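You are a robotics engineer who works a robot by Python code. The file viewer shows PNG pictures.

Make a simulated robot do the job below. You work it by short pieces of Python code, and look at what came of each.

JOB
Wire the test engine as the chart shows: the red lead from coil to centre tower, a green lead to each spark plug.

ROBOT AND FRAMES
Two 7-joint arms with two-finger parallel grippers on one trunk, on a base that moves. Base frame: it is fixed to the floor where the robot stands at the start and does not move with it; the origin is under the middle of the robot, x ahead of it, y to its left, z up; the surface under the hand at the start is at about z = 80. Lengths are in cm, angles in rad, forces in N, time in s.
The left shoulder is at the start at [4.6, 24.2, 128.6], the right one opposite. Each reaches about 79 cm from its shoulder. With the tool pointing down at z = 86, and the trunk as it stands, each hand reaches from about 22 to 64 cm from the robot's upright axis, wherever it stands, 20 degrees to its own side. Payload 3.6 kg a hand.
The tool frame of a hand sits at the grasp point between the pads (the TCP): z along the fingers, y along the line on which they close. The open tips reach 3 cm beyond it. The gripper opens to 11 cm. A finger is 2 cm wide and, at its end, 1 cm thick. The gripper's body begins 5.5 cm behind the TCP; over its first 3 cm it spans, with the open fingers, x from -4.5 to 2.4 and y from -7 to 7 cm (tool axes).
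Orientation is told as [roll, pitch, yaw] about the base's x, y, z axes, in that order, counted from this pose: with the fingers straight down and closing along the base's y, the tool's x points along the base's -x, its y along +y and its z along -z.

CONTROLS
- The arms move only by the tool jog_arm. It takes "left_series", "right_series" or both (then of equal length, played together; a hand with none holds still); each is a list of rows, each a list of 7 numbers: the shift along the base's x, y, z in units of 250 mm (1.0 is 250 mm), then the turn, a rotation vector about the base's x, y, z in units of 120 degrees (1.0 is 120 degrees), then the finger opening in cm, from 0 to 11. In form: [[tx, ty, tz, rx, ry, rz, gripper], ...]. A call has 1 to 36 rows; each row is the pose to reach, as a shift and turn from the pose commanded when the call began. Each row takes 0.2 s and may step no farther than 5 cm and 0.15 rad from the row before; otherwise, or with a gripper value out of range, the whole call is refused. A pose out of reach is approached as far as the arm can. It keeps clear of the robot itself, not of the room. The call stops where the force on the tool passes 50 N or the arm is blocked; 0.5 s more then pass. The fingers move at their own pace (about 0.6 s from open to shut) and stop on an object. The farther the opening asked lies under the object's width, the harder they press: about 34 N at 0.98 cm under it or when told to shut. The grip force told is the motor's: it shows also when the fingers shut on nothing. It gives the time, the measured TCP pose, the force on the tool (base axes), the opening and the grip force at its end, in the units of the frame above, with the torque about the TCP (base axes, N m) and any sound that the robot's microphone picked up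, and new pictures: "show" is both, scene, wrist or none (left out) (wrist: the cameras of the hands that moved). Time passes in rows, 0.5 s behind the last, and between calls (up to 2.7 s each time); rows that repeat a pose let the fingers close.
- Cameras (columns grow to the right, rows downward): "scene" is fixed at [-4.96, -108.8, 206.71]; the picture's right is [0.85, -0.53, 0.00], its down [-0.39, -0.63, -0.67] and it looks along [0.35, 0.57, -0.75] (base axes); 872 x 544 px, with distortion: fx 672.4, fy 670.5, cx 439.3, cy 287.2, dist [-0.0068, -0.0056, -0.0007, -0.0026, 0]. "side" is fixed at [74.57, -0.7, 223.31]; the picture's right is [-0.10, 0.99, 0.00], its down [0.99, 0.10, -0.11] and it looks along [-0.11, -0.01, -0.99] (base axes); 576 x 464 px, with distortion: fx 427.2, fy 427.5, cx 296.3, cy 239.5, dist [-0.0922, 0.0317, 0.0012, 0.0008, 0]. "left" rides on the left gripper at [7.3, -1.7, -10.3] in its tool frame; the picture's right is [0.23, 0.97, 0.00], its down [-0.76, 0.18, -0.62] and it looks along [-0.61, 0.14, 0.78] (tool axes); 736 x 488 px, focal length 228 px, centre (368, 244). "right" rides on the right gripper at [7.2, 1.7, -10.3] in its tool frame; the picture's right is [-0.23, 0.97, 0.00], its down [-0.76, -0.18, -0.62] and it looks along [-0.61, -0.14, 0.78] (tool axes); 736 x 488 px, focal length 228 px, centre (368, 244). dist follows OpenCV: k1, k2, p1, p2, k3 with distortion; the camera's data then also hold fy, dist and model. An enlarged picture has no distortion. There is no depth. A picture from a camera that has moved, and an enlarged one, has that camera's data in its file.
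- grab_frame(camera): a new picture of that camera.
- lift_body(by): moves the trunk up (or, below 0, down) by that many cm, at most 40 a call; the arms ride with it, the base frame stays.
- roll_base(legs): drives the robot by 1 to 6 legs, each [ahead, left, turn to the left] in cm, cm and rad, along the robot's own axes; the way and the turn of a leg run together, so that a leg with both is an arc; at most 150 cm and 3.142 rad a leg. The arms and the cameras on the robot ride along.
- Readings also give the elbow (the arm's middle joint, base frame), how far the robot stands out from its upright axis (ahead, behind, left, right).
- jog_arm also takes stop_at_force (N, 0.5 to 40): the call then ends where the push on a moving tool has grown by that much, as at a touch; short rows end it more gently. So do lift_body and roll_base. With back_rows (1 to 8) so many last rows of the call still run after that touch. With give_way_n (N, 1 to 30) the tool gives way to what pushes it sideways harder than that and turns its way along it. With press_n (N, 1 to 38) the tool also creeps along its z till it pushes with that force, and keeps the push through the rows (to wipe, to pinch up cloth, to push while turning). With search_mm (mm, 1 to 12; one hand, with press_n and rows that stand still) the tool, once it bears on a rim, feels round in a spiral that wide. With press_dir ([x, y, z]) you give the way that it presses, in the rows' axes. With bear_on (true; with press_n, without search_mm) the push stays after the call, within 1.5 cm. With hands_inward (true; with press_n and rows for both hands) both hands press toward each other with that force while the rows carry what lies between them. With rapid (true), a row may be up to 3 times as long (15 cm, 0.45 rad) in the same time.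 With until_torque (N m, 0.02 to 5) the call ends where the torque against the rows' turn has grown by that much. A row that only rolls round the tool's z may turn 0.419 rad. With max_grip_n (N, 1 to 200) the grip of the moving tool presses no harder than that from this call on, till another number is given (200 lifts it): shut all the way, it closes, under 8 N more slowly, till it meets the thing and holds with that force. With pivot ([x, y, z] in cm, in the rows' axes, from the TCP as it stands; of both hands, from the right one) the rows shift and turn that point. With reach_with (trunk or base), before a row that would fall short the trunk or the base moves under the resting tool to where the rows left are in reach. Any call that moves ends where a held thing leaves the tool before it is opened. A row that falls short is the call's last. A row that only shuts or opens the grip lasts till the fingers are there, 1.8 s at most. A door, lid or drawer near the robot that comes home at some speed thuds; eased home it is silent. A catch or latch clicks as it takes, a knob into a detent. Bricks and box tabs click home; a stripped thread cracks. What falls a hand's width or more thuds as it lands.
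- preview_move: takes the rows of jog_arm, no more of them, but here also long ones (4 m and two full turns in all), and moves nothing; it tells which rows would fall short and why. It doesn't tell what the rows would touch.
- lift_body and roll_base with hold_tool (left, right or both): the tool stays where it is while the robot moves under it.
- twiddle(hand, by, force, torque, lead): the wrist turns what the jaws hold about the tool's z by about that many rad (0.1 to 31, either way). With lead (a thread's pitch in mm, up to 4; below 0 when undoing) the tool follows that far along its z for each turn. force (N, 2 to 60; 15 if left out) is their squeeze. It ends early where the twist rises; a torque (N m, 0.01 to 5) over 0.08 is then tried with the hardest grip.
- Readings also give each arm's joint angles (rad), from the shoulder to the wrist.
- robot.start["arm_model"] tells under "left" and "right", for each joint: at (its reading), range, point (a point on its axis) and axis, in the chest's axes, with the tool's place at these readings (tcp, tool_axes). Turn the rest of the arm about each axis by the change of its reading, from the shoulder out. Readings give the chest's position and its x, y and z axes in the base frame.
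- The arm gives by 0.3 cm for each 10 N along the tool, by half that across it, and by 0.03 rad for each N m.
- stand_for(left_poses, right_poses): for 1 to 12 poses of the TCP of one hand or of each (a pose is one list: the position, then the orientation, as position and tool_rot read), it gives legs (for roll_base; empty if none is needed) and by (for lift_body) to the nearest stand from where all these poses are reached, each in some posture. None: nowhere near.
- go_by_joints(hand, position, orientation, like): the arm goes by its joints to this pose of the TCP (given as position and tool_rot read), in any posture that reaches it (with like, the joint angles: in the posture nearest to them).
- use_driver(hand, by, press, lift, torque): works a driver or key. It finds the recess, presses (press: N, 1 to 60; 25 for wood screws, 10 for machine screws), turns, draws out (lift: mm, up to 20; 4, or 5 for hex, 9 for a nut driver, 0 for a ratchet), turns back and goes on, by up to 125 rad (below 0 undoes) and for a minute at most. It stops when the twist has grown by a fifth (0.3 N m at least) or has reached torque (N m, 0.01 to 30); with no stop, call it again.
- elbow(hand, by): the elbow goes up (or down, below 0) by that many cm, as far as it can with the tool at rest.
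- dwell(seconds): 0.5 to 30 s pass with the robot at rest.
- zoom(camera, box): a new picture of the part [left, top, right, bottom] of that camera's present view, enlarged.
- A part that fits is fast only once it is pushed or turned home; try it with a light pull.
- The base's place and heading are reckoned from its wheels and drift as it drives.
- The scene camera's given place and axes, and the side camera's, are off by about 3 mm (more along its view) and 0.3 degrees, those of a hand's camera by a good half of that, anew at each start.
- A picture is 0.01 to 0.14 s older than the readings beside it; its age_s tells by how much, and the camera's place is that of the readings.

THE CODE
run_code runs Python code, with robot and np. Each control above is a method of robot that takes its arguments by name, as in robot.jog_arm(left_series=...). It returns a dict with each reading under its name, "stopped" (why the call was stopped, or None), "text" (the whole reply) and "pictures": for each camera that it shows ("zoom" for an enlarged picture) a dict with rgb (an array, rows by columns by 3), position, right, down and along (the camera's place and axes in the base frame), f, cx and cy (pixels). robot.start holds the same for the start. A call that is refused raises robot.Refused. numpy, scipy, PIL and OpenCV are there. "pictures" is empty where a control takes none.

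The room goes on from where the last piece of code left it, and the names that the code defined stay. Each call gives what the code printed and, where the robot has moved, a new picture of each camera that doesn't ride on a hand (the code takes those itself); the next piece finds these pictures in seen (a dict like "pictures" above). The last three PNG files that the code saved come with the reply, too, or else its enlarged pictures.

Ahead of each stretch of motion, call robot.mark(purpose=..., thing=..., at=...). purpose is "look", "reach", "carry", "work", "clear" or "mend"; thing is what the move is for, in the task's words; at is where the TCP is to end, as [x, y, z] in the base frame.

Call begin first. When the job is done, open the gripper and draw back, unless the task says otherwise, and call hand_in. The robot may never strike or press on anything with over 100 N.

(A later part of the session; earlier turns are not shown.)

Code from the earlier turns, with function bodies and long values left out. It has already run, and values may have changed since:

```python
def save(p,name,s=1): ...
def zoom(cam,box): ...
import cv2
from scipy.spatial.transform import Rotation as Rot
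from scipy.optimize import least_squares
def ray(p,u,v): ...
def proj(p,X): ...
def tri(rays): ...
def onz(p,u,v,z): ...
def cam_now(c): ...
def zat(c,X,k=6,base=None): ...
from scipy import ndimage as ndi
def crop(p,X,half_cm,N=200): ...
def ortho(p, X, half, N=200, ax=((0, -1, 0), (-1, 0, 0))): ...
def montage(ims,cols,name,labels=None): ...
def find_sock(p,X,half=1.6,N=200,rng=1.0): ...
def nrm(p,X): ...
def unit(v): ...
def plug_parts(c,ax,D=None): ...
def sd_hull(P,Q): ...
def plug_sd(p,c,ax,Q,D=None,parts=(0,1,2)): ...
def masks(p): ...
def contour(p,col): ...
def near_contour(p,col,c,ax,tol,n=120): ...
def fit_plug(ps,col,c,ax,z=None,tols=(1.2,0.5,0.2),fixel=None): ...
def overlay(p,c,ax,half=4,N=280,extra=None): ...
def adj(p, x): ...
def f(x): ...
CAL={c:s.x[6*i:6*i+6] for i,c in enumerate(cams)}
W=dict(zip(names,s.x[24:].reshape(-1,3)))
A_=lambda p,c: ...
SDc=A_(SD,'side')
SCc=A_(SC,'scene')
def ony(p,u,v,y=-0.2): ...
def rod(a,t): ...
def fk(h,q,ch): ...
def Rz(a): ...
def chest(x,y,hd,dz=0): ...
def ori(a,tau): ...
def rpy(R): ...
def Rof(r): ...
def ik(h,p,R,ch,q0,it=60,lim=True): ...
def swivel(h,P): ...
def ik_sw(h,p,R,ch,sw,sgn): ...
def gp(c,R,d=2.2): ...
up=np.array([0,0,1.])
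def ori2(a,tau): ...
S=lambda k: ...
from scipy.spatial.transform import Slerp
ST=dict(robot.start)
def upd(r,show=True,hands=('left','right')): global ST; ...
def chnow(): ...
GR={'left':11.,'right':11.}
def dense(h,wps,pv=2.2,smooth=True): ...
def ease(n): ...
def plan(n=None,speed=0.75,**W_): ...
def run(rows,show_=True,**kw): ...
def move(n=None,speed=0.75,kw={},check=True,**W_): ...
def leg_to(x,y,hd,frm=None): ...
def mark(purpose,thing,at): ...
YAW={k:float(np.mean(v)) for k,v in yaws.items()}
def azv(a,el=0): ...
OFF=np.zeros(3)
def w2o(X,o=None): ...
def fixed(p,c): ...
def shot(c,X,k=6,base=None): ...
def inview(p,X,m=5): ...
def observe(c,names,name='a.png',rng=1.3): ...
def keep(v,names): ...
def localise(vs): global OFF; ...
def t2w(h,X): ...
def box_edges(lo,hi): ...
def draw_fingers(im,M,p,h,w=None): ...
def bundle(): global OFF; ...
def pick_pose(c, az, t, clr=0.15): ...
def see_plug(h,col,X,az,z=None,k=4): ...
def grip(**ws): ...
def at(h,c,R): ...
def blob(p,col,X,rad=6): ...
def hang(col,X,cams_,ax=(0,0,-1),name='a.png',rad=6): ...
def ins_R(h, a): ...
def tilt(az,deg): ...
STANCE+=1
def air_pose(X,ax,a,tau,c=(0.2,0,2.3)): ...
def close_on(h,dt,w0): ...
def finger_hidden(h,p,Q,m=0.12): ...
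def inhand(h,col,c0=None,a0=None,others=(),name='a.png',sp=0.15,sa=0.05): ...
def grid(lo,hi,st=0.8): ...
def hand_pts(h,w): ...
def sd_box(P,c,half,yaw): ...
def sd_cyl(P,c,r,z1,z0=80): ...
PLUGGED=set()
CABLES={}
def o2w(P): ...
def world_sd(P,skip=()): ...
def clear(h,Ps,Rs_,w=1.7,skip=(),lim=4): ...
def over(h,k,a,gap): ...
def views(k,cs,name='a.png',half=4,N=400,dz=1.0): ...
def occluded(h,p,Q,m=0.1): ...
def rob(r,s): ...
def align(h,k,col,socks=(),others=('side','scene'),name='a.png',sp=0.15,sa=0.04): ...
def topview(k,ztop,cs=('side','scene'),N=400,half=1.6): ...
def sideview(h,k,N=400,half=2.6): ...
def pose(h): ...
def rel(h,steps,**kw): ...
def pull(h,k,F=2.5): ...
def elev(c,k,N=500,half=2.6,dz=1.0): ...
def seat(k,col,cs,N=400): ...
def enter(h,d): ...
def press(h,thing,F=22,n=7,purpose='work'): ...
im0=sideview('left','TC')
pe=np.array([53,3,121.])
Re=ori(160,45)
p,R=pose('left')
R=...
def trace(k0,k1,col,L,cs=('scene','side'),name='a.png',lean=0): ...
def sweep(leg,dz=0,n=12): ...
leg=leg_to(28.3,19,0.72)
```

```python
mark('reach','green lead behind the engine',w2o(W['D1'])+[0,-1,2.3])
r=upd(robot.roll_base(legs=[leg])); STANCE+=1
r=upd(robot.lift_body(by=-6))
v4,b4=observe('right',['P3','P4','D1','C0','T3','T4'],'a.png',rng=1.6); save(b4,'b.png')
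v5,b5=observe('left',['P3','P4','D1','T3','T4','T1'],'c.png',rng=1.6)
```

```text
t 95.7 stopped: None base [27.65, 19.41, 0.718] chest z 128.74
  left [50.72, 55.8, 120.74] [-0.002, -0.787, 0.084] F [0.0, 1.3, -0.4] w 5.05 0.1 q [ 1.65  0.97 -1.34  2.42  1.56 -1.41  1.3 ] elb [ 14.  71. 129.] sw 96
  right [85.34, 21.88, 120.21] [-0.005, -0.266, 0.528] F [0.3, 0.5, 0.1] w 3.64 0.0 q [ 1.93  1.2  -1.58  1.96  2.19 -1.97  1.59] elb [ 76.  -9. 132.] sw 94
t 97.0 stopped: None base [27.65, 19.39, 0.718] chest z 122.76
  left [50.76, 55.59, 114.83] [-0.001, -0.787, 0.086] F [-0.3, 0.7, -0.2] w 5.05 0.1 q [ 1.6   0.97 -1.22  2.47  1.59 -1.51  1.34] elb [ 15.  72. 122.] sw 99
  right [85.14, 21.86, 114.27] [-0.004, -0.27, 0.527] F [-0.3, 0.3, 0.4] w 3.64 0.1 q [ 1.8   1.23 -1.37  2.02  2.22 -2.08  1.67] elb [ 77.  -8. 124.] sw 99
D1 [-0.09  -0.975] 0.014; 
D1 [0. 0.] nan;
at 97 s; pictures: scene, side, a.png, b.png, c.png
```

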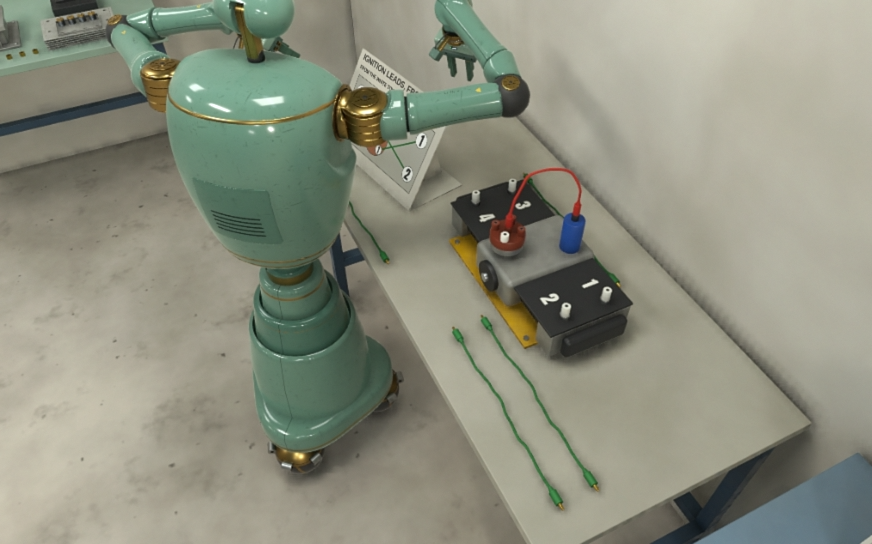

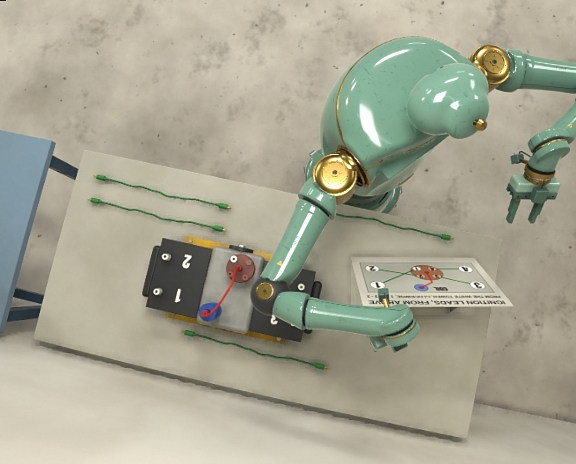

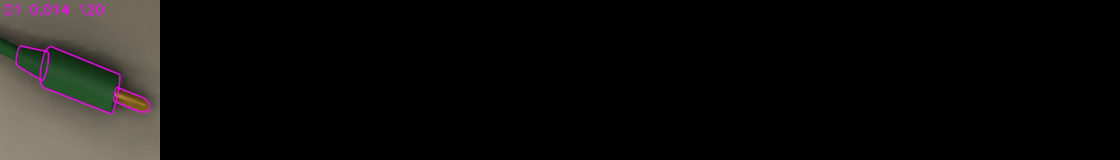

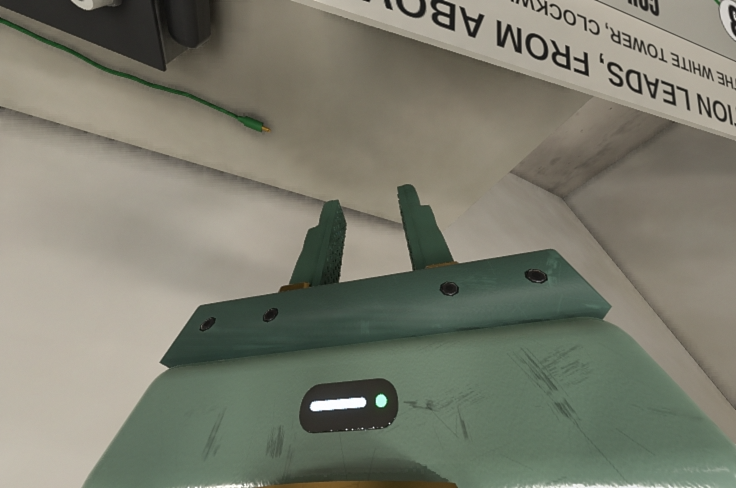

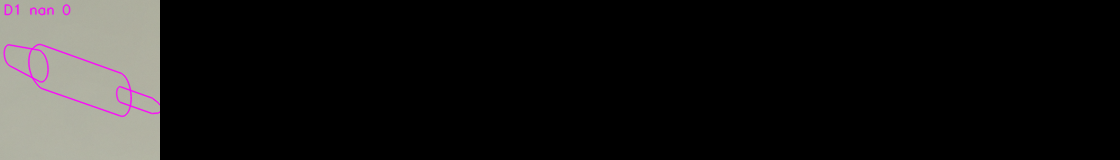

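```python
keep(v4,['D1']); localise([v4])
def slerp(R0_,R1_,s): return Slerp([0,1],Rot.from_matrix([R0_,R1_]))(s).as_matrix()
def arm_check(h,Ps,Rs_,sws=(70,100),step=3):
    for sw in sws:
        out=[];best={}
        for p,R in list(zip(Ps,Rs_))[::-1][::step][::-1]:
            q=ik_sw(h,p,R,chnow(),sw,-1)
            if q is None: out.append(None); continue
            P=fk(h,q,chnow())[2]; out.append(np.round(q[3:],1).tolist())
            Q=np.vstack([np.linspace(P[1],P[3],8),np.linspace(P[3],P[5],10)]); rr=np.r_[np.full(8,6.5),np.linspace(6.5,5,10)]
            for k,d in world_sd(Q).items(): best[k]=min(best.get(k,99),float((d-rr).min()))
        print(h,'sw',sw,out,[(k,round(d,1)) for k,d in best.items() if d<5])
pg,Rg=pick_pose(w2o(W['D1']),YAW['D1']+np.degrees(OFF[2]),28,0.1); print(pg,Rg.T@(w2o(W['D1'])-pg))
p,R=pose('right')
rows,tr=plan(right=[(np.array([98.5,8,104.]),slerp(R,Rg,0.55)),(pg+[0,0,3.5],Rg,3.6)],speed=0.75)
print(len(rows['right_series']),robot.preview_move(**rows)['text']); clear('right',*tr['right'],w=3.6); clear('right',[pg],[Rg],w=3.6); arm_check('right',*tr['right']); arm_check('right',[pg],[Rg])
```

```text
OFF [-0.358 -1.582 -0.015] res [0. 0.]
[99.815  6.413 83.201] [-0.113  0.     2.622]
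30 every row is in reach
right clearance [('body-engine', 3.0), ('fing-table', 3.6)]
right clearance [('fing-table', 0.1), ('body-engine', 1.5)]
right sw 70 [[2.0, 2.2, -1.5, 1.4], [2.0, 2.2, -1.4, 1.4], [1.8, 2.2, -1.4, 1.5], [1.7, 2.3, -1.4, 1.6], [1.5, 2.4, -1.3, 1.6], [1.4, 2.4, -1.3, 1.8], [1.3, 2.4, -1.2, 1.9], [1.2, 2.4, -1.1, 2.1], [1.1, 2.4, -1.0, 2.1], [1.1, 2.5, -1.0, 2.2]] [('cableR', 3.0)]
right sw 100 [[2.0, 2.2, -2.1, 1.7], [2.0, 2.2, -2.0, 1.7], [1.8, 2.2, -2.0, 1.8], [1.7, 2.2, -1.9, 1.8], [1.5, 2.2, -1.8, 1.9], [1.4, 2.1, -1.7, 2.0], [1.3, 2.1, -1.5, 2.2], [1.2, 2.1, -1.4, 2.3], [1.1, 2.1, -1.3, 2.4], [1.1, 2.0, -1.3, 2.4]] [('TC', 4.5), ('cableR', 0.7)]
right sw 70 [[1.0, 2.5, -1.0, 2.1]] [('cableR', 3.0)]
right sw 100 [[1.0, 2.0, -1.3, 2.3]] [('TC', 4.5), ('cableR', 2.4)]
at 97 s; pictures: scene, side
```

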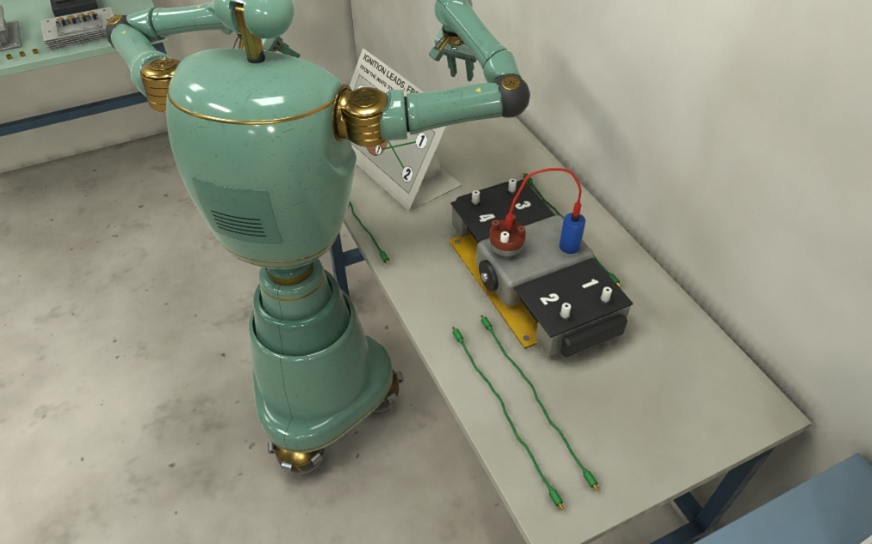

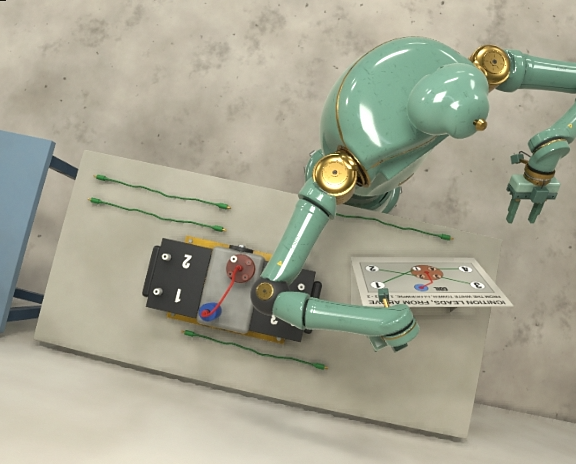

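```python
r=run(rows)
c,az,im=see_plug('right','g',w2o(W['D1']),81.5)
montage([im],1,'a.png'); save(cam_now('right'),'b.png'); save(shot('side',[92,0,90],4),'c.png')
```

```text
t 103.2 stopped: None base [27.65, 19.39, 0.718] chest z 122.78
  * right joints allow a turn about the tool's z of : [0.873, -5.236]
  right [99.89, 6.4, 86.61] [0.004, 0.488, -1.716] F [-0.2, -0.5, 0.1] w 3.64 0.1 q [ 1.2   1.32 -1.62  1.11  2.51 -0.96  2.12] elb [ 75. -11. 118.] sw 67
right plug [99.995  7.485 80.832] 80.9 0.01 free [99.977  7.499 80.629] 0.006
at 103 s; pictures: scene, side, a.png, b.png, c.png
```

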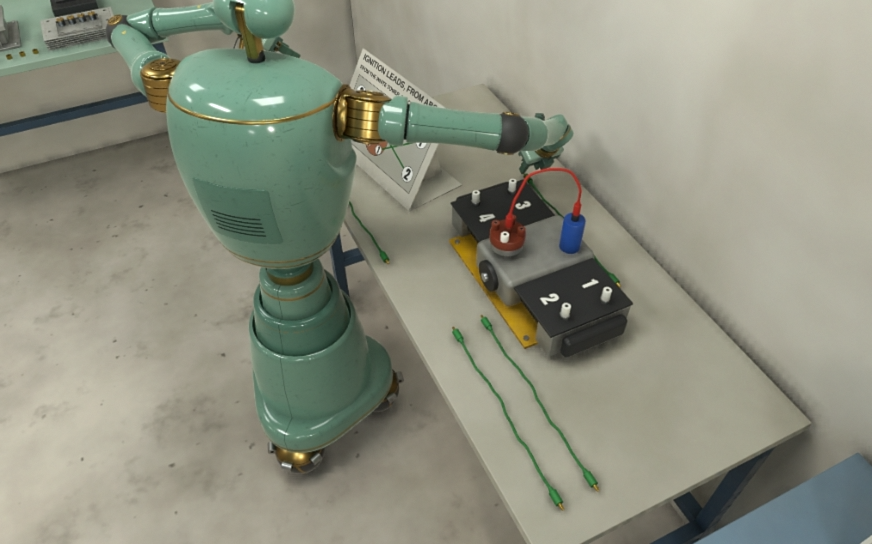

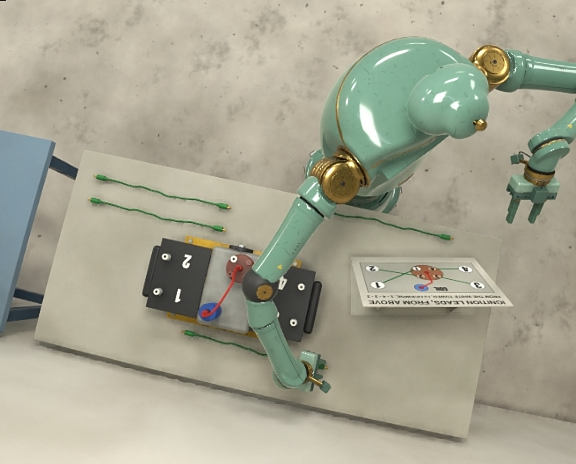

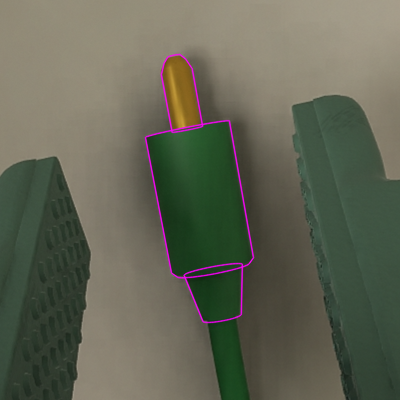

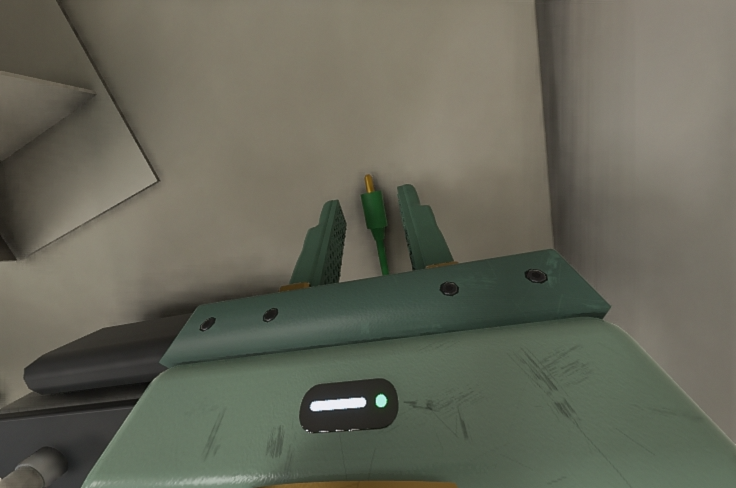

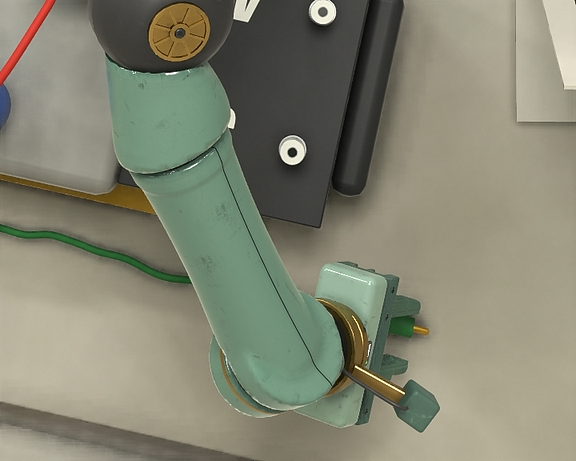

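```python
pg,Rg=pick_pose(c,az,28,0.1)
r=move(right=[(pg,Rg)],n=6,kw=dict(stop_at_force=5))
c1,az1,im1=see_plug('right','g',c,az)
p,R=pose('right'); ct=R.T@(c1-p); print('in tool',ct)
if r['stopped'] is None and np.linalg.norm(ct-[-0.11,0,2.62])<0.3:
    r=grip(right=0); inhand('right','g',[ct[0],0,ct[2]],azv(28)[[0,2,1]],others=())
```

```text
t 105.8 stopped: None base [27.65, 19.39, 0.716] chest z 122.72
  * right joints allow a turn about the tool's z of : [1.047, -5.236]
  right [99.69, 6.31, 83.17] [-0.003, 0.49, -1.732] F [-1.7, -1.9, 2.9] w 3.69 0.6 q [ 1.1   1.25 -1.6   1.    2.58 -0.92  2.02] elb [ 75. -10. 116.] sw 64
right plug [99.862  7.352 80.831] 80.6 0.01 free [99.853  7.358 80.721] 0.006
in tool [-0.09   0.016  2.544]
t 106.3 stopped: None base [27.65, 19.39, 0.718] chest z 122.72
  * left_mean force : [0.19, 0.07, 0.07]
  * right_mean force : [0.47, -1.84, 3.75]
  * right joints allow a turn about the tool's z of : [1.047, -5.236]
  right [99.67, 6.32, 83.17] [0.001, 0.49, -1.732] F [0.3, -1.6, 3.3] w 1.54 34.5 q [ 1.1   1.25 -1.6   1.01  2.58 -0.91  2.02] elb [ 75. -10. 116.] sw 63
right in hand [-0.101 -0.001  2.595] angle 61.6 side -0.1 tip [ 2.389 -0.008  3.939] shift [0. 0. 0.] [150]
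at 106 s; pictures: scene, side, a.png
```

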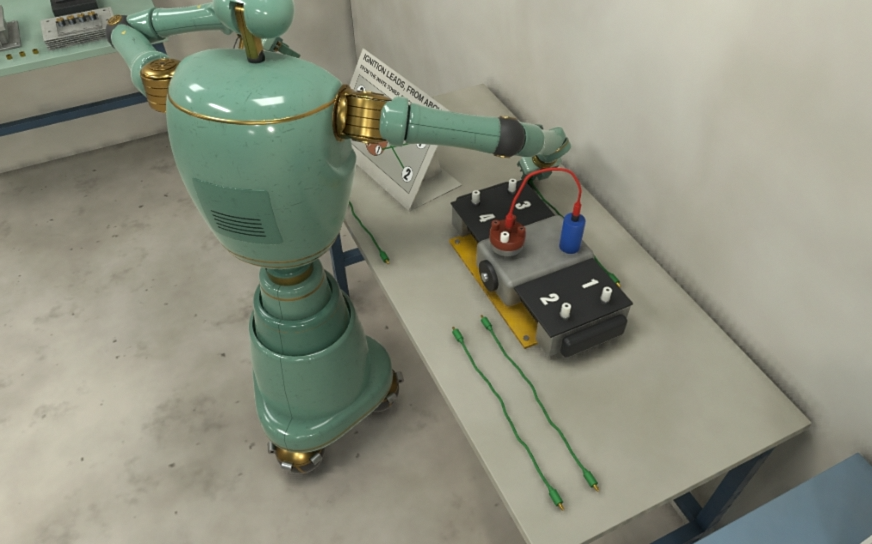

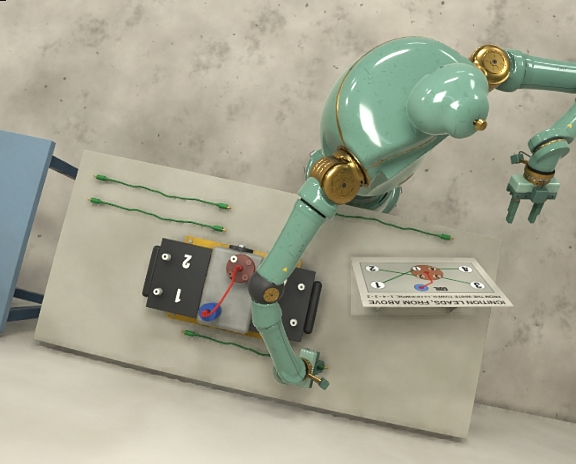

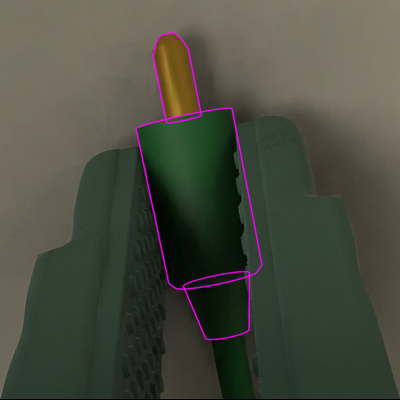

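```python
p,R=pose('right'); Ra=ori(190,35); pa=at('right',[79,-4,130],Ra)
R1_=ori(88,-20); R2_=ori(125,5)
rows,tr=plan(right=[(at('right',[99.5,9,100],R1_),R1_),(at('right',[94,7,123],R2_),R2_),(pa,Ra)],n=34)
print(robot.preview_move(**rows)['text']); clear('right',*tr['right']); arm_check('right',*tr['right'])
Lst=(21,14,-0.33)
for s in np.linspace(0,1,5):
    st=np.array([27.65,19.4,0.718])*(1-s)+np.array(Lst)*s
    print(st,*[None if q is None else np.round(q,1) for q in (ik_sw('right',pa,Ra,chest(*st,-6),sw,-1) for sw in (60,90,115))])
leg=leg_to(*Lst); print(leg); sweep(leg)
```

```text
right hand would fall short: row 21, 22, 23, 24, 25, 26, 27, 28, 29, 30, 31, 32, 33, 34 (row 21: joint 1, 5 at its end (1 is at the shoulder); short by 1.0 cm and 0.052 rad; another posture of the arm reaches the last pose; with reach_with the robot looks for a place from which the rows are in reach)
right clearance [('fing-table', 0.2), ('body-engine', 1.4)]
right sw 70 [[1.0, 2.5, -1.0, 2.1], [1.1, 2.4, -1.0, 2.1], [1.2, 2.4, -1.1, 2.3], [1.3, 2.5, -1.3, 2.4], [1.4, 2.6, -1.6, 2.5], [1.4, 2.7, -1.9, 2.4], [1.6, 2.7, -2.0, 2.3], [1.8, 2.6, -1.9, 2.0], [2.0, 2.5, -1.7, 1.6], [2.1, 2.6, -1.4, 1.1], [2.2, 2.6, -1.3, 0.8], [2.2, 2.6, -1.3, 0.7]] [('cableR', 2.7)]
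right sw 100 [[1.0, 2.0, -1.3, 2.3], [1.1, 2.0, -1.3, 2.4], [1.2, 2.0, -1.4, 2.5], [1.3, 2.2, -1.7, 2.7], [1.4, 2.4, -2.1, 2.8], [1.4, 2.6, -2.5, 2.9], [1.6, 2.8, -2.7, 2.9], [1.8, 2.7, -2.6, 2.5], None, [2.1, 2.6, -2.0, 1.5], [2.2, 2.6, -1.9, 1.3], [2.2, 2.6, -1.8, 1.2]] [('TC', 4.1), ('cableR', 0.6)]
[27.65  19.4    0.718] [ 0.9  2.9 -0.6  2.2  2.7 -1.2  0.6] [ 1.1  2.5 -0.5  2.2  2.5 -1.6  1.1] [ 1.3  2.1 -0.4  2.2  2.6 -2.2  1.5]
[25.987 18.05   0.456] [ 3.7  0.7 -3.2  2.   2.5 -1.2  0.9] [ 3.6  1.1 -2.9  2.   2.4 -1.8  1.3] [ 2.7  1.4 -1.8  2.   2.5 -2.4  1.7]
[24.325 16.7    0.194] [ 3.   0.8 -2.6  1.8  2.4 -1.3  1.1] [ 2.5  1.  -1.8  1.8  2.2 -1.8  1.4] [ 1.9  1.  -1.   1.8  2.3 -2.4  1.7]
[22.663 15.35  -0.068] [ 2.5  0.5 -2.1  1.5  2.3 -1.3  1. ] [ 2.1  0.6 -1.5  1.5  2.1 -1.8  1.3] [ 1.8  0.5 -1.   1.5  2.1 -2.2  1.5]
[21.   14.   -0.33] [ 2.3  0.1 -1.9  1.   2.4 -1.4  0.8] [ 2.1  0.1 -1.4  1.   2.1 -1.7  1. ] [ 1.9  0.  -1.   1.   1.8 -2.   1.1]
[-7.921950438257062, -4.196279580748532, -1.048]
left ends [ 63.99   12.246 114.861]
left clearance [('fing-chart', 10.7)]
right ends [ 45.608 -54.925  83.262]
right clearance [('wrist-coilbody', -5.5), ('fing-engine', -5.0), ('wrist-coil', -4.3), ('body-engine', -3.4), ('cam-coilbody', -3.1), ('wrist-P2', -2.8), ('body-coilbody', -2.2), ('fing-coilbody', -1.9), ('cam-coil', -1.5), ('wrist-cableR', -1.1), ('body-P2', -0.8), ('body-coil', -0.6), ('fing-P2', -0.3), ('fing-coil', -0.3), ('wrist-engine', -0.2), ('fing-table', 0.1), ('body-P1', 1.6), ('cam-P2', 1.7), ('wrist-P1', 4.2), ('cam-engine', 4.3), ('body-P3', 4.4), ('body-cap', 4.8), ('cam-cableR', 5.2), ('cam-P1', 5.2), ('body-T2', 5.3), ('fing-P1', 5.9), ('wrist-cap', 6.1), ('wrist-T2', 6.2), ('body-table', 7.0), ('wrist-P3', 7.0), ('body-T3', 7.8), ('fing-P3', 8.0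), ('body-TC', 8.4), ('fing-cap', 8.5), ('wrist-T3', 8.8), ('fing-T2', 9.1), ('wrist-TC', 9.1), ('body-T1', 9.2), ('wrist-T1', 10.2), ('wrist-table', 10.2), ('cam-P3', 10.4), ('cam-cap', 10.6), ('body-cableR', 11.1), ('cam-T2', 11.3), ('fing-T3', 11.4), ('body-T4', 11.5)]
at 106 s; pictures: scene, side
```

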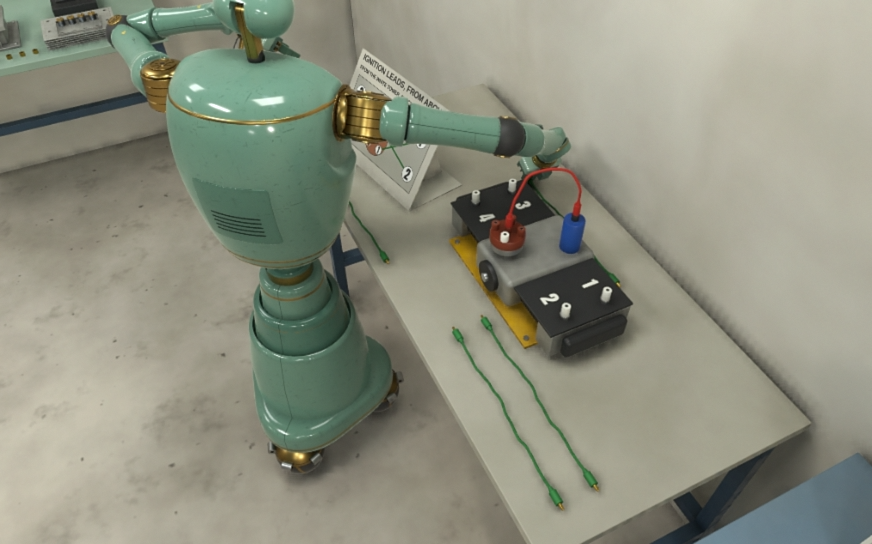

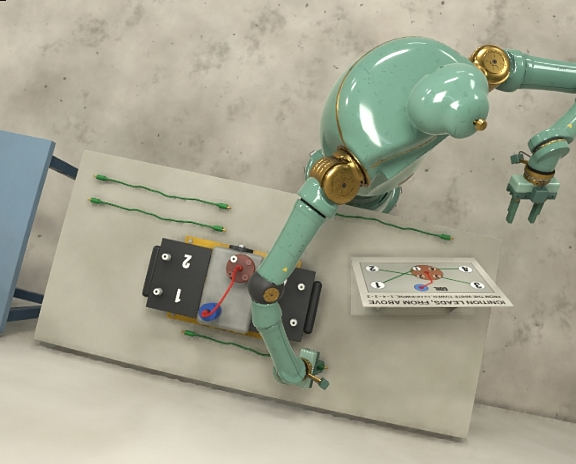

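```python
Ra=ori(190,38); R1_=ori(100,-18); R2_=ori(150,15)
def lift_path(dz): return [(at('right',[99.5,9,97+dz],R1_),R1_),(at('right',[96,9,116+dz],R2_),R2_),(at('right',[92,10,130+dz],Ra),Ra)]
rows,tr=plan(right=lift_path(-6),n=30)
print(robot.preview_move(**rows)['text']); arm_check('right',*tr['right'])
pa=at('right',[92,10,130],Ra); pb=Rz(-0.718)@(pa-[27.65,19.39,0]); mid=np.array([18,19,0.53]); pa2=Rz(mid[2])@pb+[mid[0],mid[1],0]; Ra2=Rz(mid[2]-0.718)@Ra; print(pa2)
for s in np.linspace(0,1,5):
    st=mid*(1-s)+np.array(Lst)*s
    print(st,*[None if q is None else np.round(q,1) for q in (ik_sw('right',pa2,Ra2,chest(*st,0),sw,-1) for sw in (60,90,115))])
```

```text
every row is in reach
right sw 70 [[1.0, 2.4, -1.0, 2.1], [1.1, 2.4, -1.1, 2.2], [1.2, 2.4, -1.3, 2.2], [1.4, 2.3, -1.4, 2.2], [1.6, 2.2, -1.6, 2.2], [1.7, 2.2, -1.7, 2.1], [1.9, 2.1, -1.6, 1.9], [2.0, 2.0, -1.5, 1.6], [2.1, 2.0, -1.4, 1.5], [2.1, 2.0, -1.4, 1.4]] [('cableR', 2.9)]
right sw 100 [[1.0, 2.0, -1.3, 2.3], [1.1, 2.0, -1.5, 2.4], [1.2, 2.1, -1.7, 2.4], [1.4, 2.1, -1.9, 2.4], [1.6, 2.1, -2.1, 2.4], [1.7, 2.2, -2.3, 2.4], [1.9, 2.1, -2.2, 2.2], [2.0, 2.1, -2.1, 1.9], [2.1, 2.1, -2.0, 1.7], [2.1, 2.1, -2.0, 1.7]] [('TC', 4.3), ('cableR', 1.8)]
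[ 77.784  -2.227 131.982]
[18.   19.    0.53] [ 3.5  0.8 -3.3  2.   2.1 -1.2  1.3] [ 3.4  1.3 -2.9  2.   2.  -1.8  1.6] [ 1.5  1.5 -0.8  2.   2.1 -2.3  1.8]
[18.75  17.75   0.315] [ 2.9  0.9 -2.7  1.9  2.  -1.3  1.4] [ 2.4  1.1 -1.9  1.9  2.  -1.8  1.6] [ 1.6  1.1 -0.9  1.9  2.  -2.4  1.8]
[19.5 16.5  0.1] [ 2.6  0.7 -2.2  1.7  2.  -1.3  1.4] [ 2.1  0.8 -1.6  1.7  1.9 -1.8  1.6] [ 1.7  0.7 -1.   1.7  1.9 -2.3  1.7]
[20.25  15.25  -0.115] [ 2.3  0.4 -2.   1.5  2.  -1.3  1.3] [ 2.   0.5 -1.5  1.5  1.9 -1.8  1.5] [ 1.7  0.4 -1.   1.5  1.8 -2.2  1.6]
[21.   14.   -0.33] [ 2.2  0.1 -1.9  1.2  2.1 -1.3  1.2] [ 1.9  0.1 -1.4  1.2  1.8 -1.7  1.3] [ 1.7  0.  -1.   1.2  1.6 -2.   1.4]
at 106 s; pictures: scene, side
```

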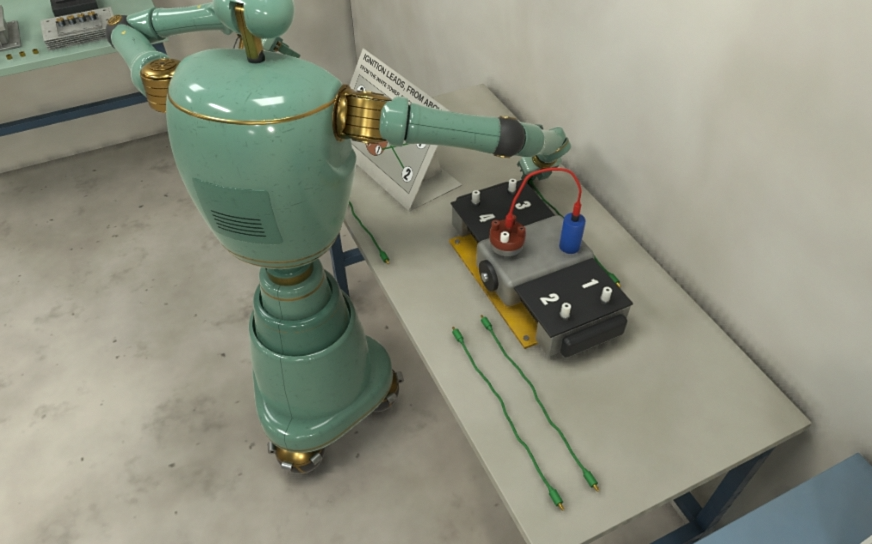

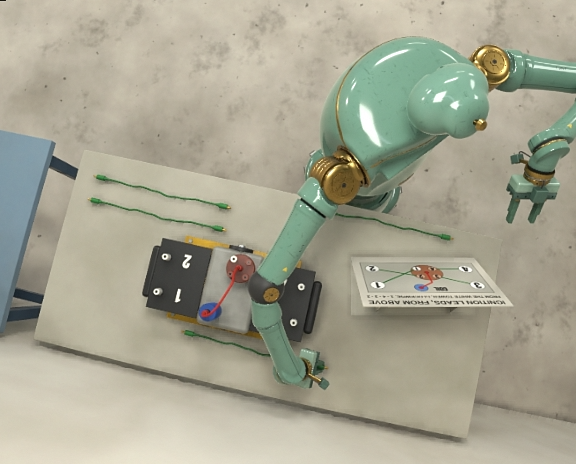

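```python
Ra=ori(200,38); R2_=ori(155,15)
pa=at('right',[92,21,131],Ra)
mark('carry','green lead for plug 3',pa)
r=upd(robot.lift_body(by=6))
r=move(right=[(at('right',[99.5,10,97],R1_),R1_),(at('right',[96,15,116],R2_),R2_),(pa,Ra)],n=30)
save(cam_now('right'),'a.png')
```

```text
t 107.7 stopped: None base [27.65, 19.39, 0.718] chest z 128.54
  left [50.78, 55.62, 120.6] [-0.006, -0.782, 0.087] F [0.2, 0.5, -0.2] w 5.05 0.1 q [ 1.53  0.95 -1.21  2.41  1.59 -1.5   1.3 ] elb [ 15.  71. 127.] sw 100
  right [99.92, 6.44, 88.93] [-0.006, 0.491, -1.731] F [0.3, 0.3, -0.2] w 1.54 33.9 q [ 0.7   1.14 -0.92  0.92  2.25 -1.13  2.18] elb [ 73. -10. 117.] sw 86
t 114.1 stopped: None base [27.65, 19.39, 0.718] chest z 128.63
  * right joints allow a turn about the tool's z of : [1.222, -5.061]
  right [90.5, 20.55, 132.99] [0.004, -0.661, 0.344] F [-0.5, -0.1, 0.2] w 1.54 34.6 q [ 1.58  1.1  -0.81  1.9   2.1  -2.46  1.87] elb [ 77.  -6. 129.] sw 119
at 114 s; pictures: scene, side, a.png
```

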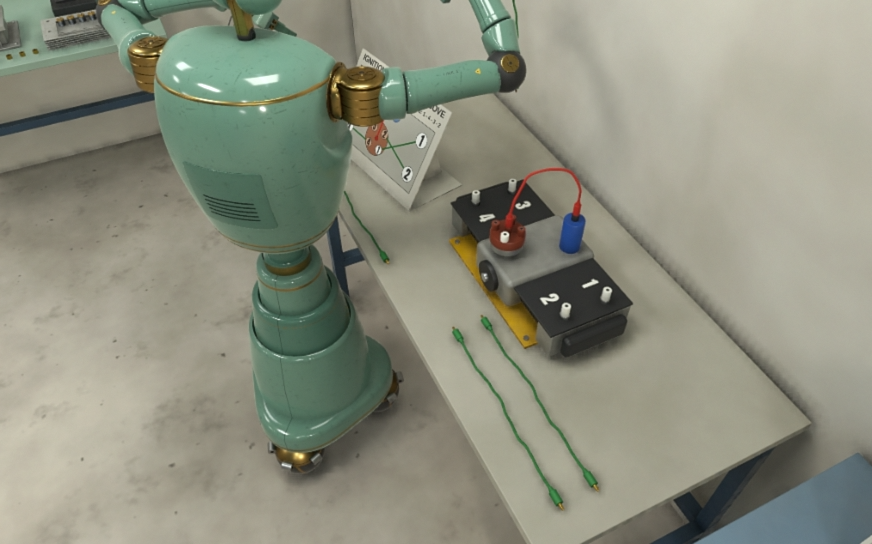

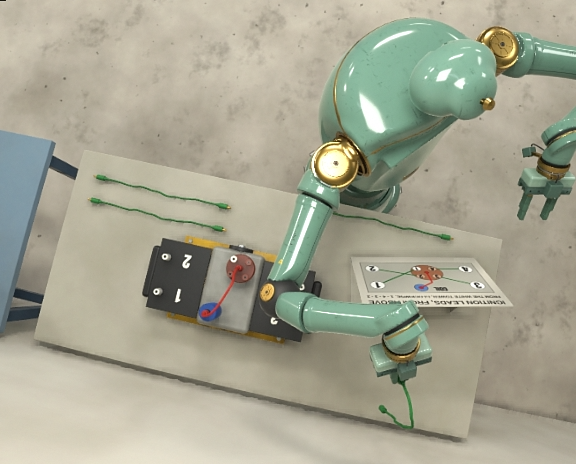

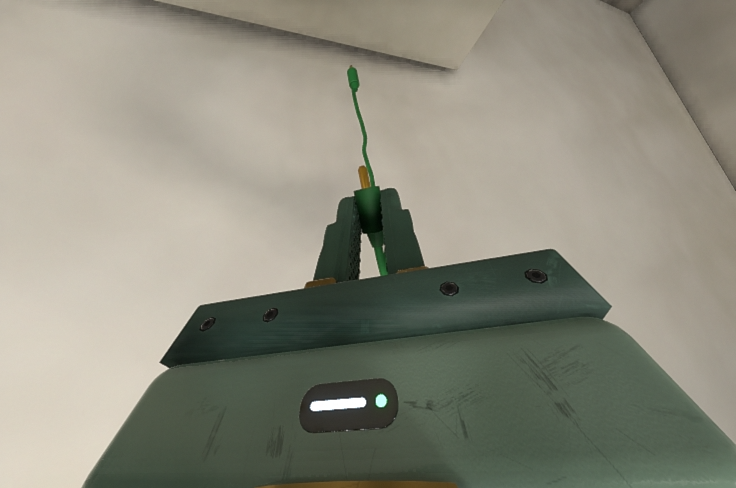

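```python
mark('carry','green lead for plug 3',[76,-9,133])
r=upd(robot.roll_base(legs=[leg_to(19,18,0.38)]))
r=upd(robot.roll_base(legs=[leg_to(21,13,-0.33)],hold_tool='right')); STANCE+=1
v6,b6=observe('left',['P3','P4','T3','T4','T1','T2','P1','P2','C0','B0'],'a.png',rng=2.0); save(b6,'b.png')
```

```text
t 116.3 stopped: None base [19.4, 17.8, 0.374] chest z 128.67
  left [53.25, 44.58, 120.76] [-0.002, -0.782, -0.257] F [0.3, 0.8, -0.1] w 5.05 0.0 q [ 1.53  0.95 -1.21  2.42  1.59 -1.5   1.3 ] elb [ 25.  72. 127.] sw 100
  right [78.88, -1.86, 133.04] [0.004, -0.663, -0.002] F [-0.6, 1.4, -0.1] w 1.54 34.0 q [ 1.58  1.1  -0.81  1.9   2.1  -2.47  1.87] elb [ 58. -22. 130.] sw 119
t 122.8 stopped: None base [21.24, 13.0, -0.309] chest z 128.62
  left [64.37, 12.43, 120.74] [-0.005, -0.783, -0.941] F [-1.1, 0.4, -0.6] w 5.05 0.0 q [ 1.53  0.95 -1.21  2.42  1.59 -1.5   1.3 ] elb [ 60.  51. 127.] sw 100
  right [79.24, -0.9, 133.05] [0.005, -0.659, 0.017] F [0.3, -0.8, -0.8] w 1.54 34.5 q [ 1.68 -0.1  -0.85  1.1   1.5  -2.1   1.31] elb [ 49. -16. 132.] sw 126
P3 [0.259 0.686] 18.743; P4 [0.281 0.686] 24.692; T3 [0.281 0.686] 12.334; T4 [0.281 0.686] 14.49; T1 [0.281 0.686] 20.175; T2 [ 0.686 -1.181] 6.958; P1 [0.236 0.664] 18.064; P2 [0.259 0.664] 21.446; B0 [0.27  0.668] 0.015;
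at 125 s; pictures: scene, side, a.png, b.png
```

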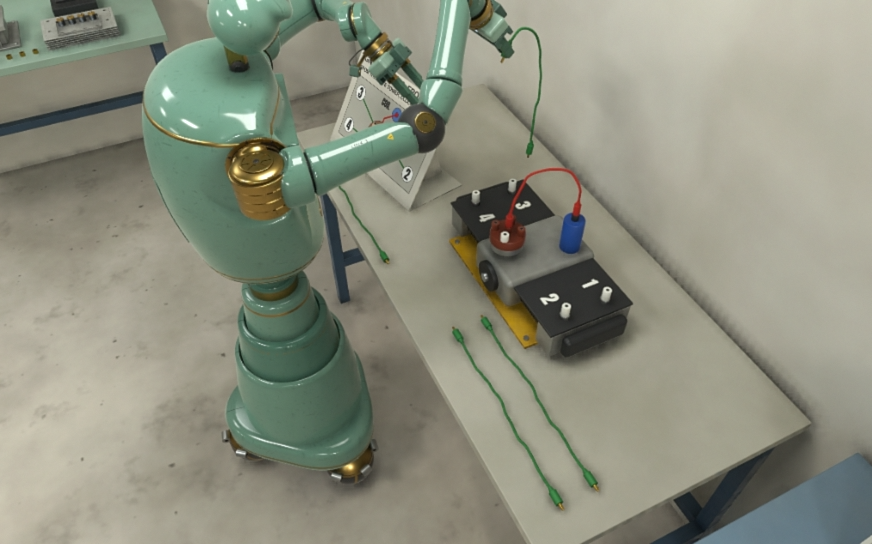

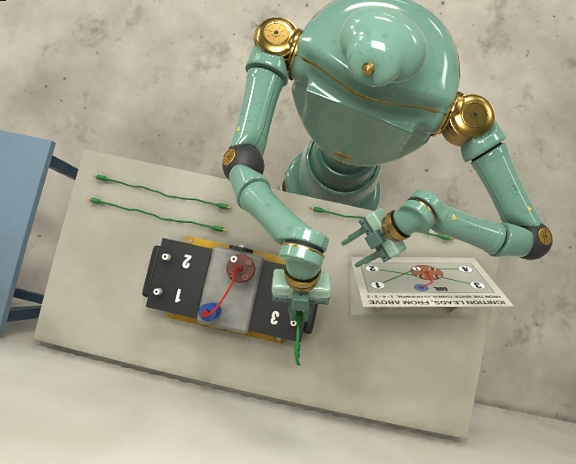

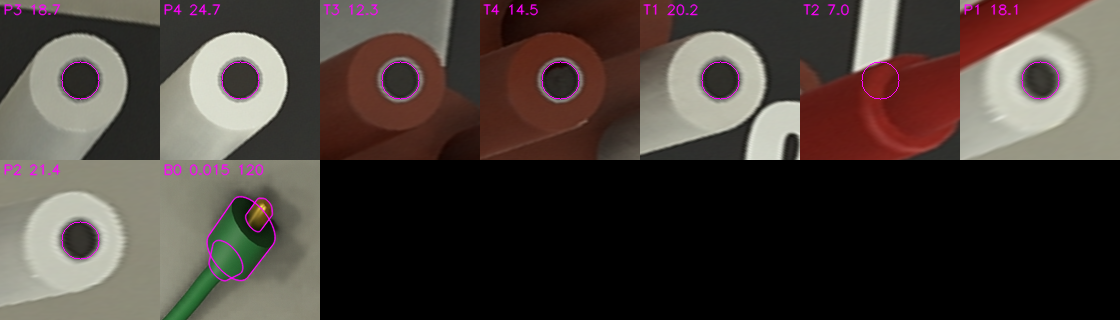

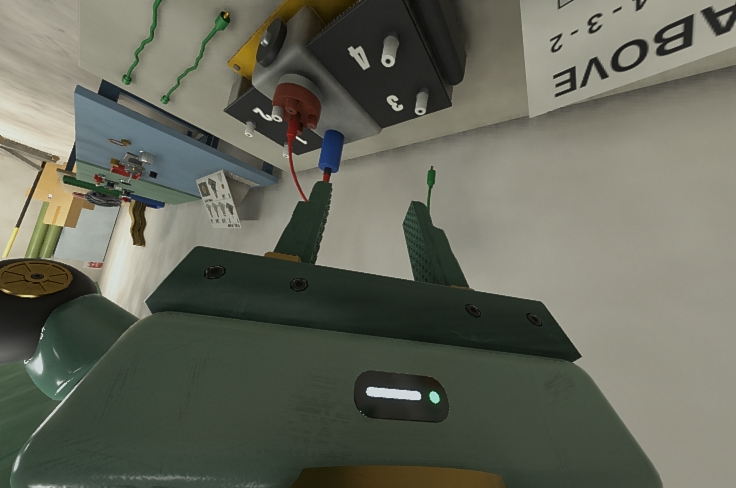

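```python
keep(v6,['P3','P4','T3','T4','T1','P1','P2','B0']); localise([v6])
X=tri([ray(SCc,530,150),ray(SDc,298,358)])[0]; print(X)
Rh=tilt(100,30)@ori(185,62); ph=at('right',[77,-12,132],Rh); Rl=ori(160,50)
rows,tr=plan(right=[(ph,Rh)],left=[(gp([80,2,104],Rl,17),Rl,5)],n=18)
print(robot.preview_move(**rows)['text']); arm_check('right',*tr['right'],step=6); arm_check('left',*tr['left'],step=6)
if robot.preview_move(**rows)['text'].startswith('every'):
    r=run(rows); save(cam_now('left'),'a.png')
```

```text
OFF [-0.081 -0.89  -0.015] res [ 0.   0.2 -0.   0.1 -0.   0.  -0.1 -0.  -0.   0.   0.2  0.1  0.1  0.  -0.  -0.2]
[94.481  2.543 97.791]
every row is in reach
right sw 70 [[1.4, 1.8, -1.4, 1.2], [1.7, 1.4, -1.3, 1.3], [1.9, 1.2, -1.3, 1.3]] []
right sw 100 [[1.4, 1.6, -1.8, 1.3], [1.7, 1.3, -1.8, 1.2], [1.9, 1.1, -1.7, 1.1]] []
left sw 70 [[2.4, 1.3, -1.1, 1.7], [2.3, 1.3, -1.5, 2.2], [2.2, 1.3, -1.7, 2.4]] []
left sw 100 [[2.4, 1.5, -1.6, 1.6], [2.3, 1.3, -2.0, 2.0], [2.2, 1.3, -2.1, 2.3]] []
t 132.8 stopped: None base [21.24, 13.01, -0.309] chest z 128.62
  * left joints allow a turn about the tool's z of : [5.76, -1.745]
  * right joints allow a turn about the tool's z of : [2.967, -4.712]
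  right [74.49, -11.64, 132.95] [-0.932, -0.901, 0.885] F [-0.3, -0.2, -1.2] w 1.54 33.8 q [ 1.44  0.38 -0.94  1.87  1.05 -1.87  0.96] elb [ 44. -29. 124.] sw 119
  left [67.62, 6.4, 114.81] [0.004, -0.875, -0.357] F [0.1, 0.1, -0.4] w 5.05 0.0 q [ 1.52  0.52 -1.5   2.25  1.32 -2.09  2.29] elb [ 64.  38. 125.] sw 95
at 133 s; pictures: scene, side, a.png
```

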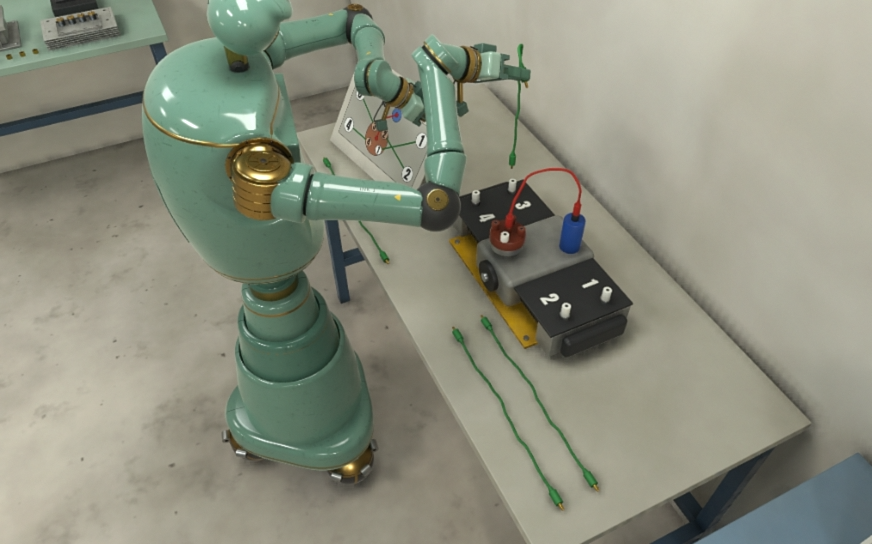

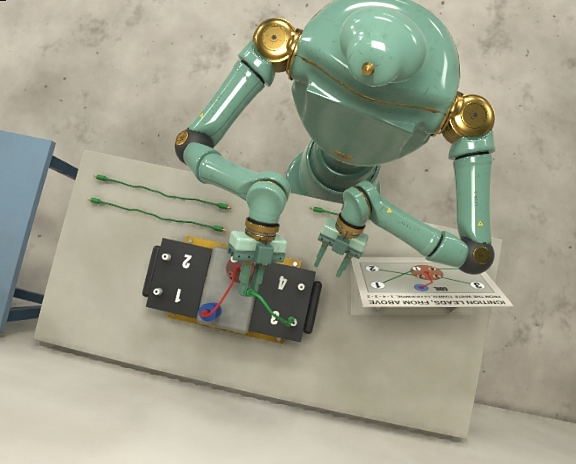

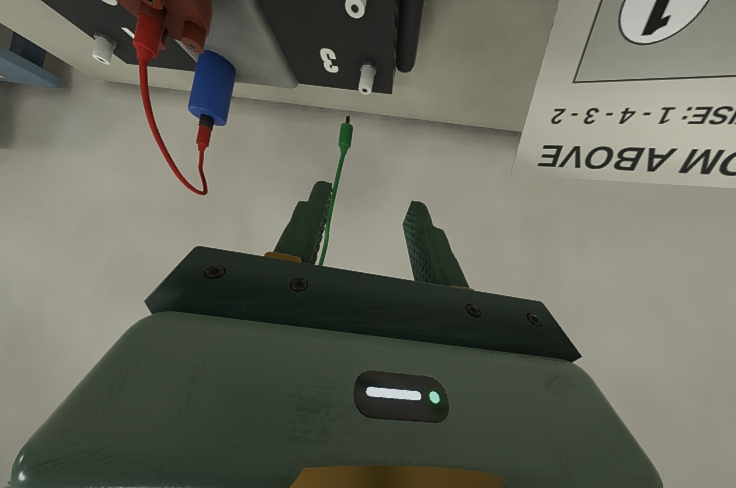

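```python
X=w2o(tri([ray(SCc,512,160),ray(SDc,290,322)])[0]); print(X); Xs=[]
for i in range(3):
    X,ax=hang('g',X,['scene','left']); Xs.append(X)
pl,Rl=air_pose(X,ax,160,52,c=(0.25,0,2.35))
rows,tr=plan(left=[(pl-Rl[:,2]*6,Rl,5),(pl,Rl,4.5)],n=14)
print(robot.preview_move(**rows)['text']); clear('left',*tr['left'],w=5); arm_check('left',*tr['left'],sws=(90,115),step=6)
R_=ori(160,52); arm_check('left',[gp(w2o(S('P3')),R_)],[R_],sws=(90,115))
```

```text
[ 84.908  -2.285 100.781]
blob [ 84.878  -2.336 100.87 ] [0.08, 0.08] hanging [ 84.869  -2.364 100.898] [ 0.015 -0.015 -1.   ] err 0.025 [120, 120]
blob [ 84.852  -2.379 100.818] [0.08, 0.08] hanging [ 84.851  -2.4   100.831] [ 0.014 -0.018 -1.   ] err 0.025 [120, 120]
blob [ 84.82   -2.406 100.775] [0.08, 0.08] hanging [ 84.818  -2.427 100.8  ] [ 0.01  -0.019 -1.   ] err 0.024 [120, 120]
every row is in reach
left clearance []
left sw 90 [[2.2, 1.3, -2.0, 2.3], [1.8, 0.9, -1.6, 2.0], [1.4, 0.8, -1.2, 1.8]] []
left sw 115 [[2.2, 1.3, -2.3, 2.1], [1.8, 0.8, -1.7, 1.8], [1.4, 0.6, -1.4, 1.6]] []
left sw 90 [[1.2, 0.6, -1.1, 1.8]] []
left sw 115 [[1.2, 0.5, -1.2, 1.5]] []
at 140 s; pictures: scene, side, a.png
```

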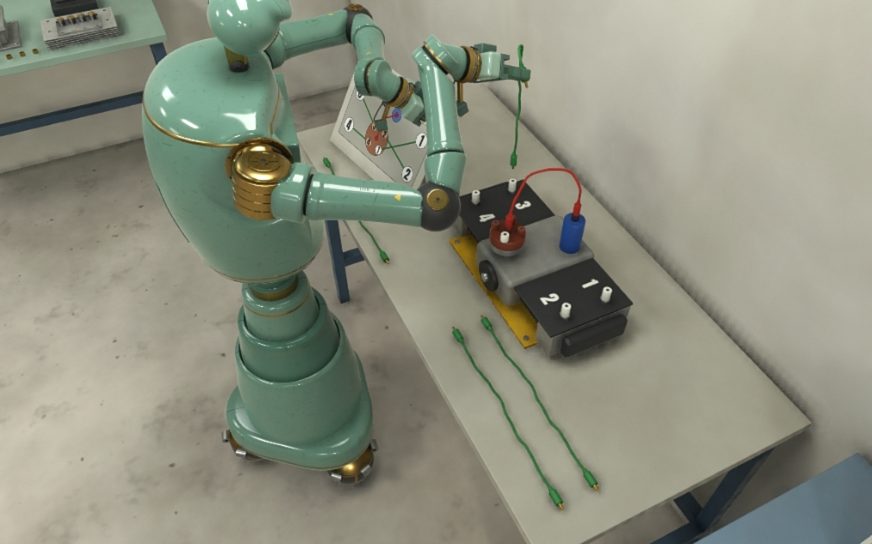

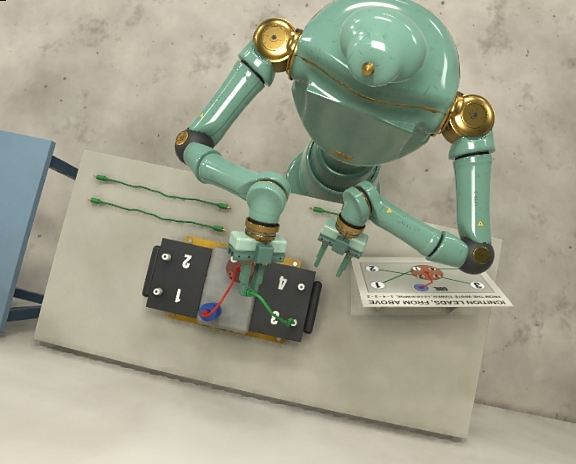

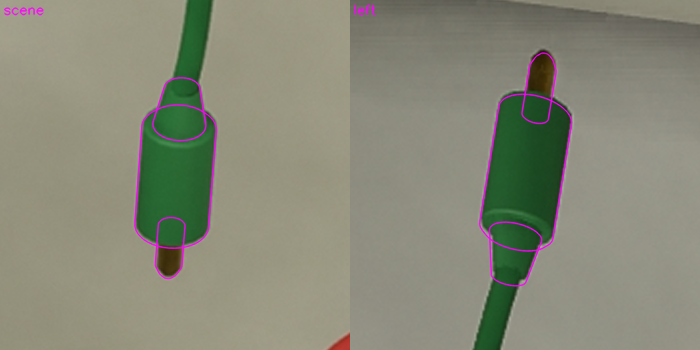

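```python
pl,Rl=air_pose(X+[0,0,-0.05],ax,150,50,c=(0.25,0,2.35))
mark('reach','green lead for plug 3',pl)
r=move(left=[(pl-Rl[:,2]*6,Rl,5),(pl,Rl,4)],n=14)
X,ax=hang('g',X,['scene','left'],rad=2)
p,R=pose('left'); print(R.T@(X-p),R.T@ax)
```

```text
t 142.8 stopped: None base [21.24, 13.01, -0.309] chest z 128.62
  * left joints allow a turn about the tool's z of : [5.236, -2.443]
  left [83.24, -1.32, 102.43] [-0.016, -0.888, -0.508] F [-0.4, -0.4, -0.2] w 4.17 0.0 q [ 1.34  0.35 -1.57  1.43  0.78 -1.1   1.52] elb [ 63.  33. 119.] sw 96
blob [ 84.94   -2.197 101.147] [0.67, 0.67] hanging [ 84.758  -2.536 100.587] [-0.01  -0.021 -1.   ] err 0.015 [59, 120]
[ 0.22  -0.226  2.671] [ 0.775 -0.013  0.632]
at 144 s; pictures: scene, side, a.png
```

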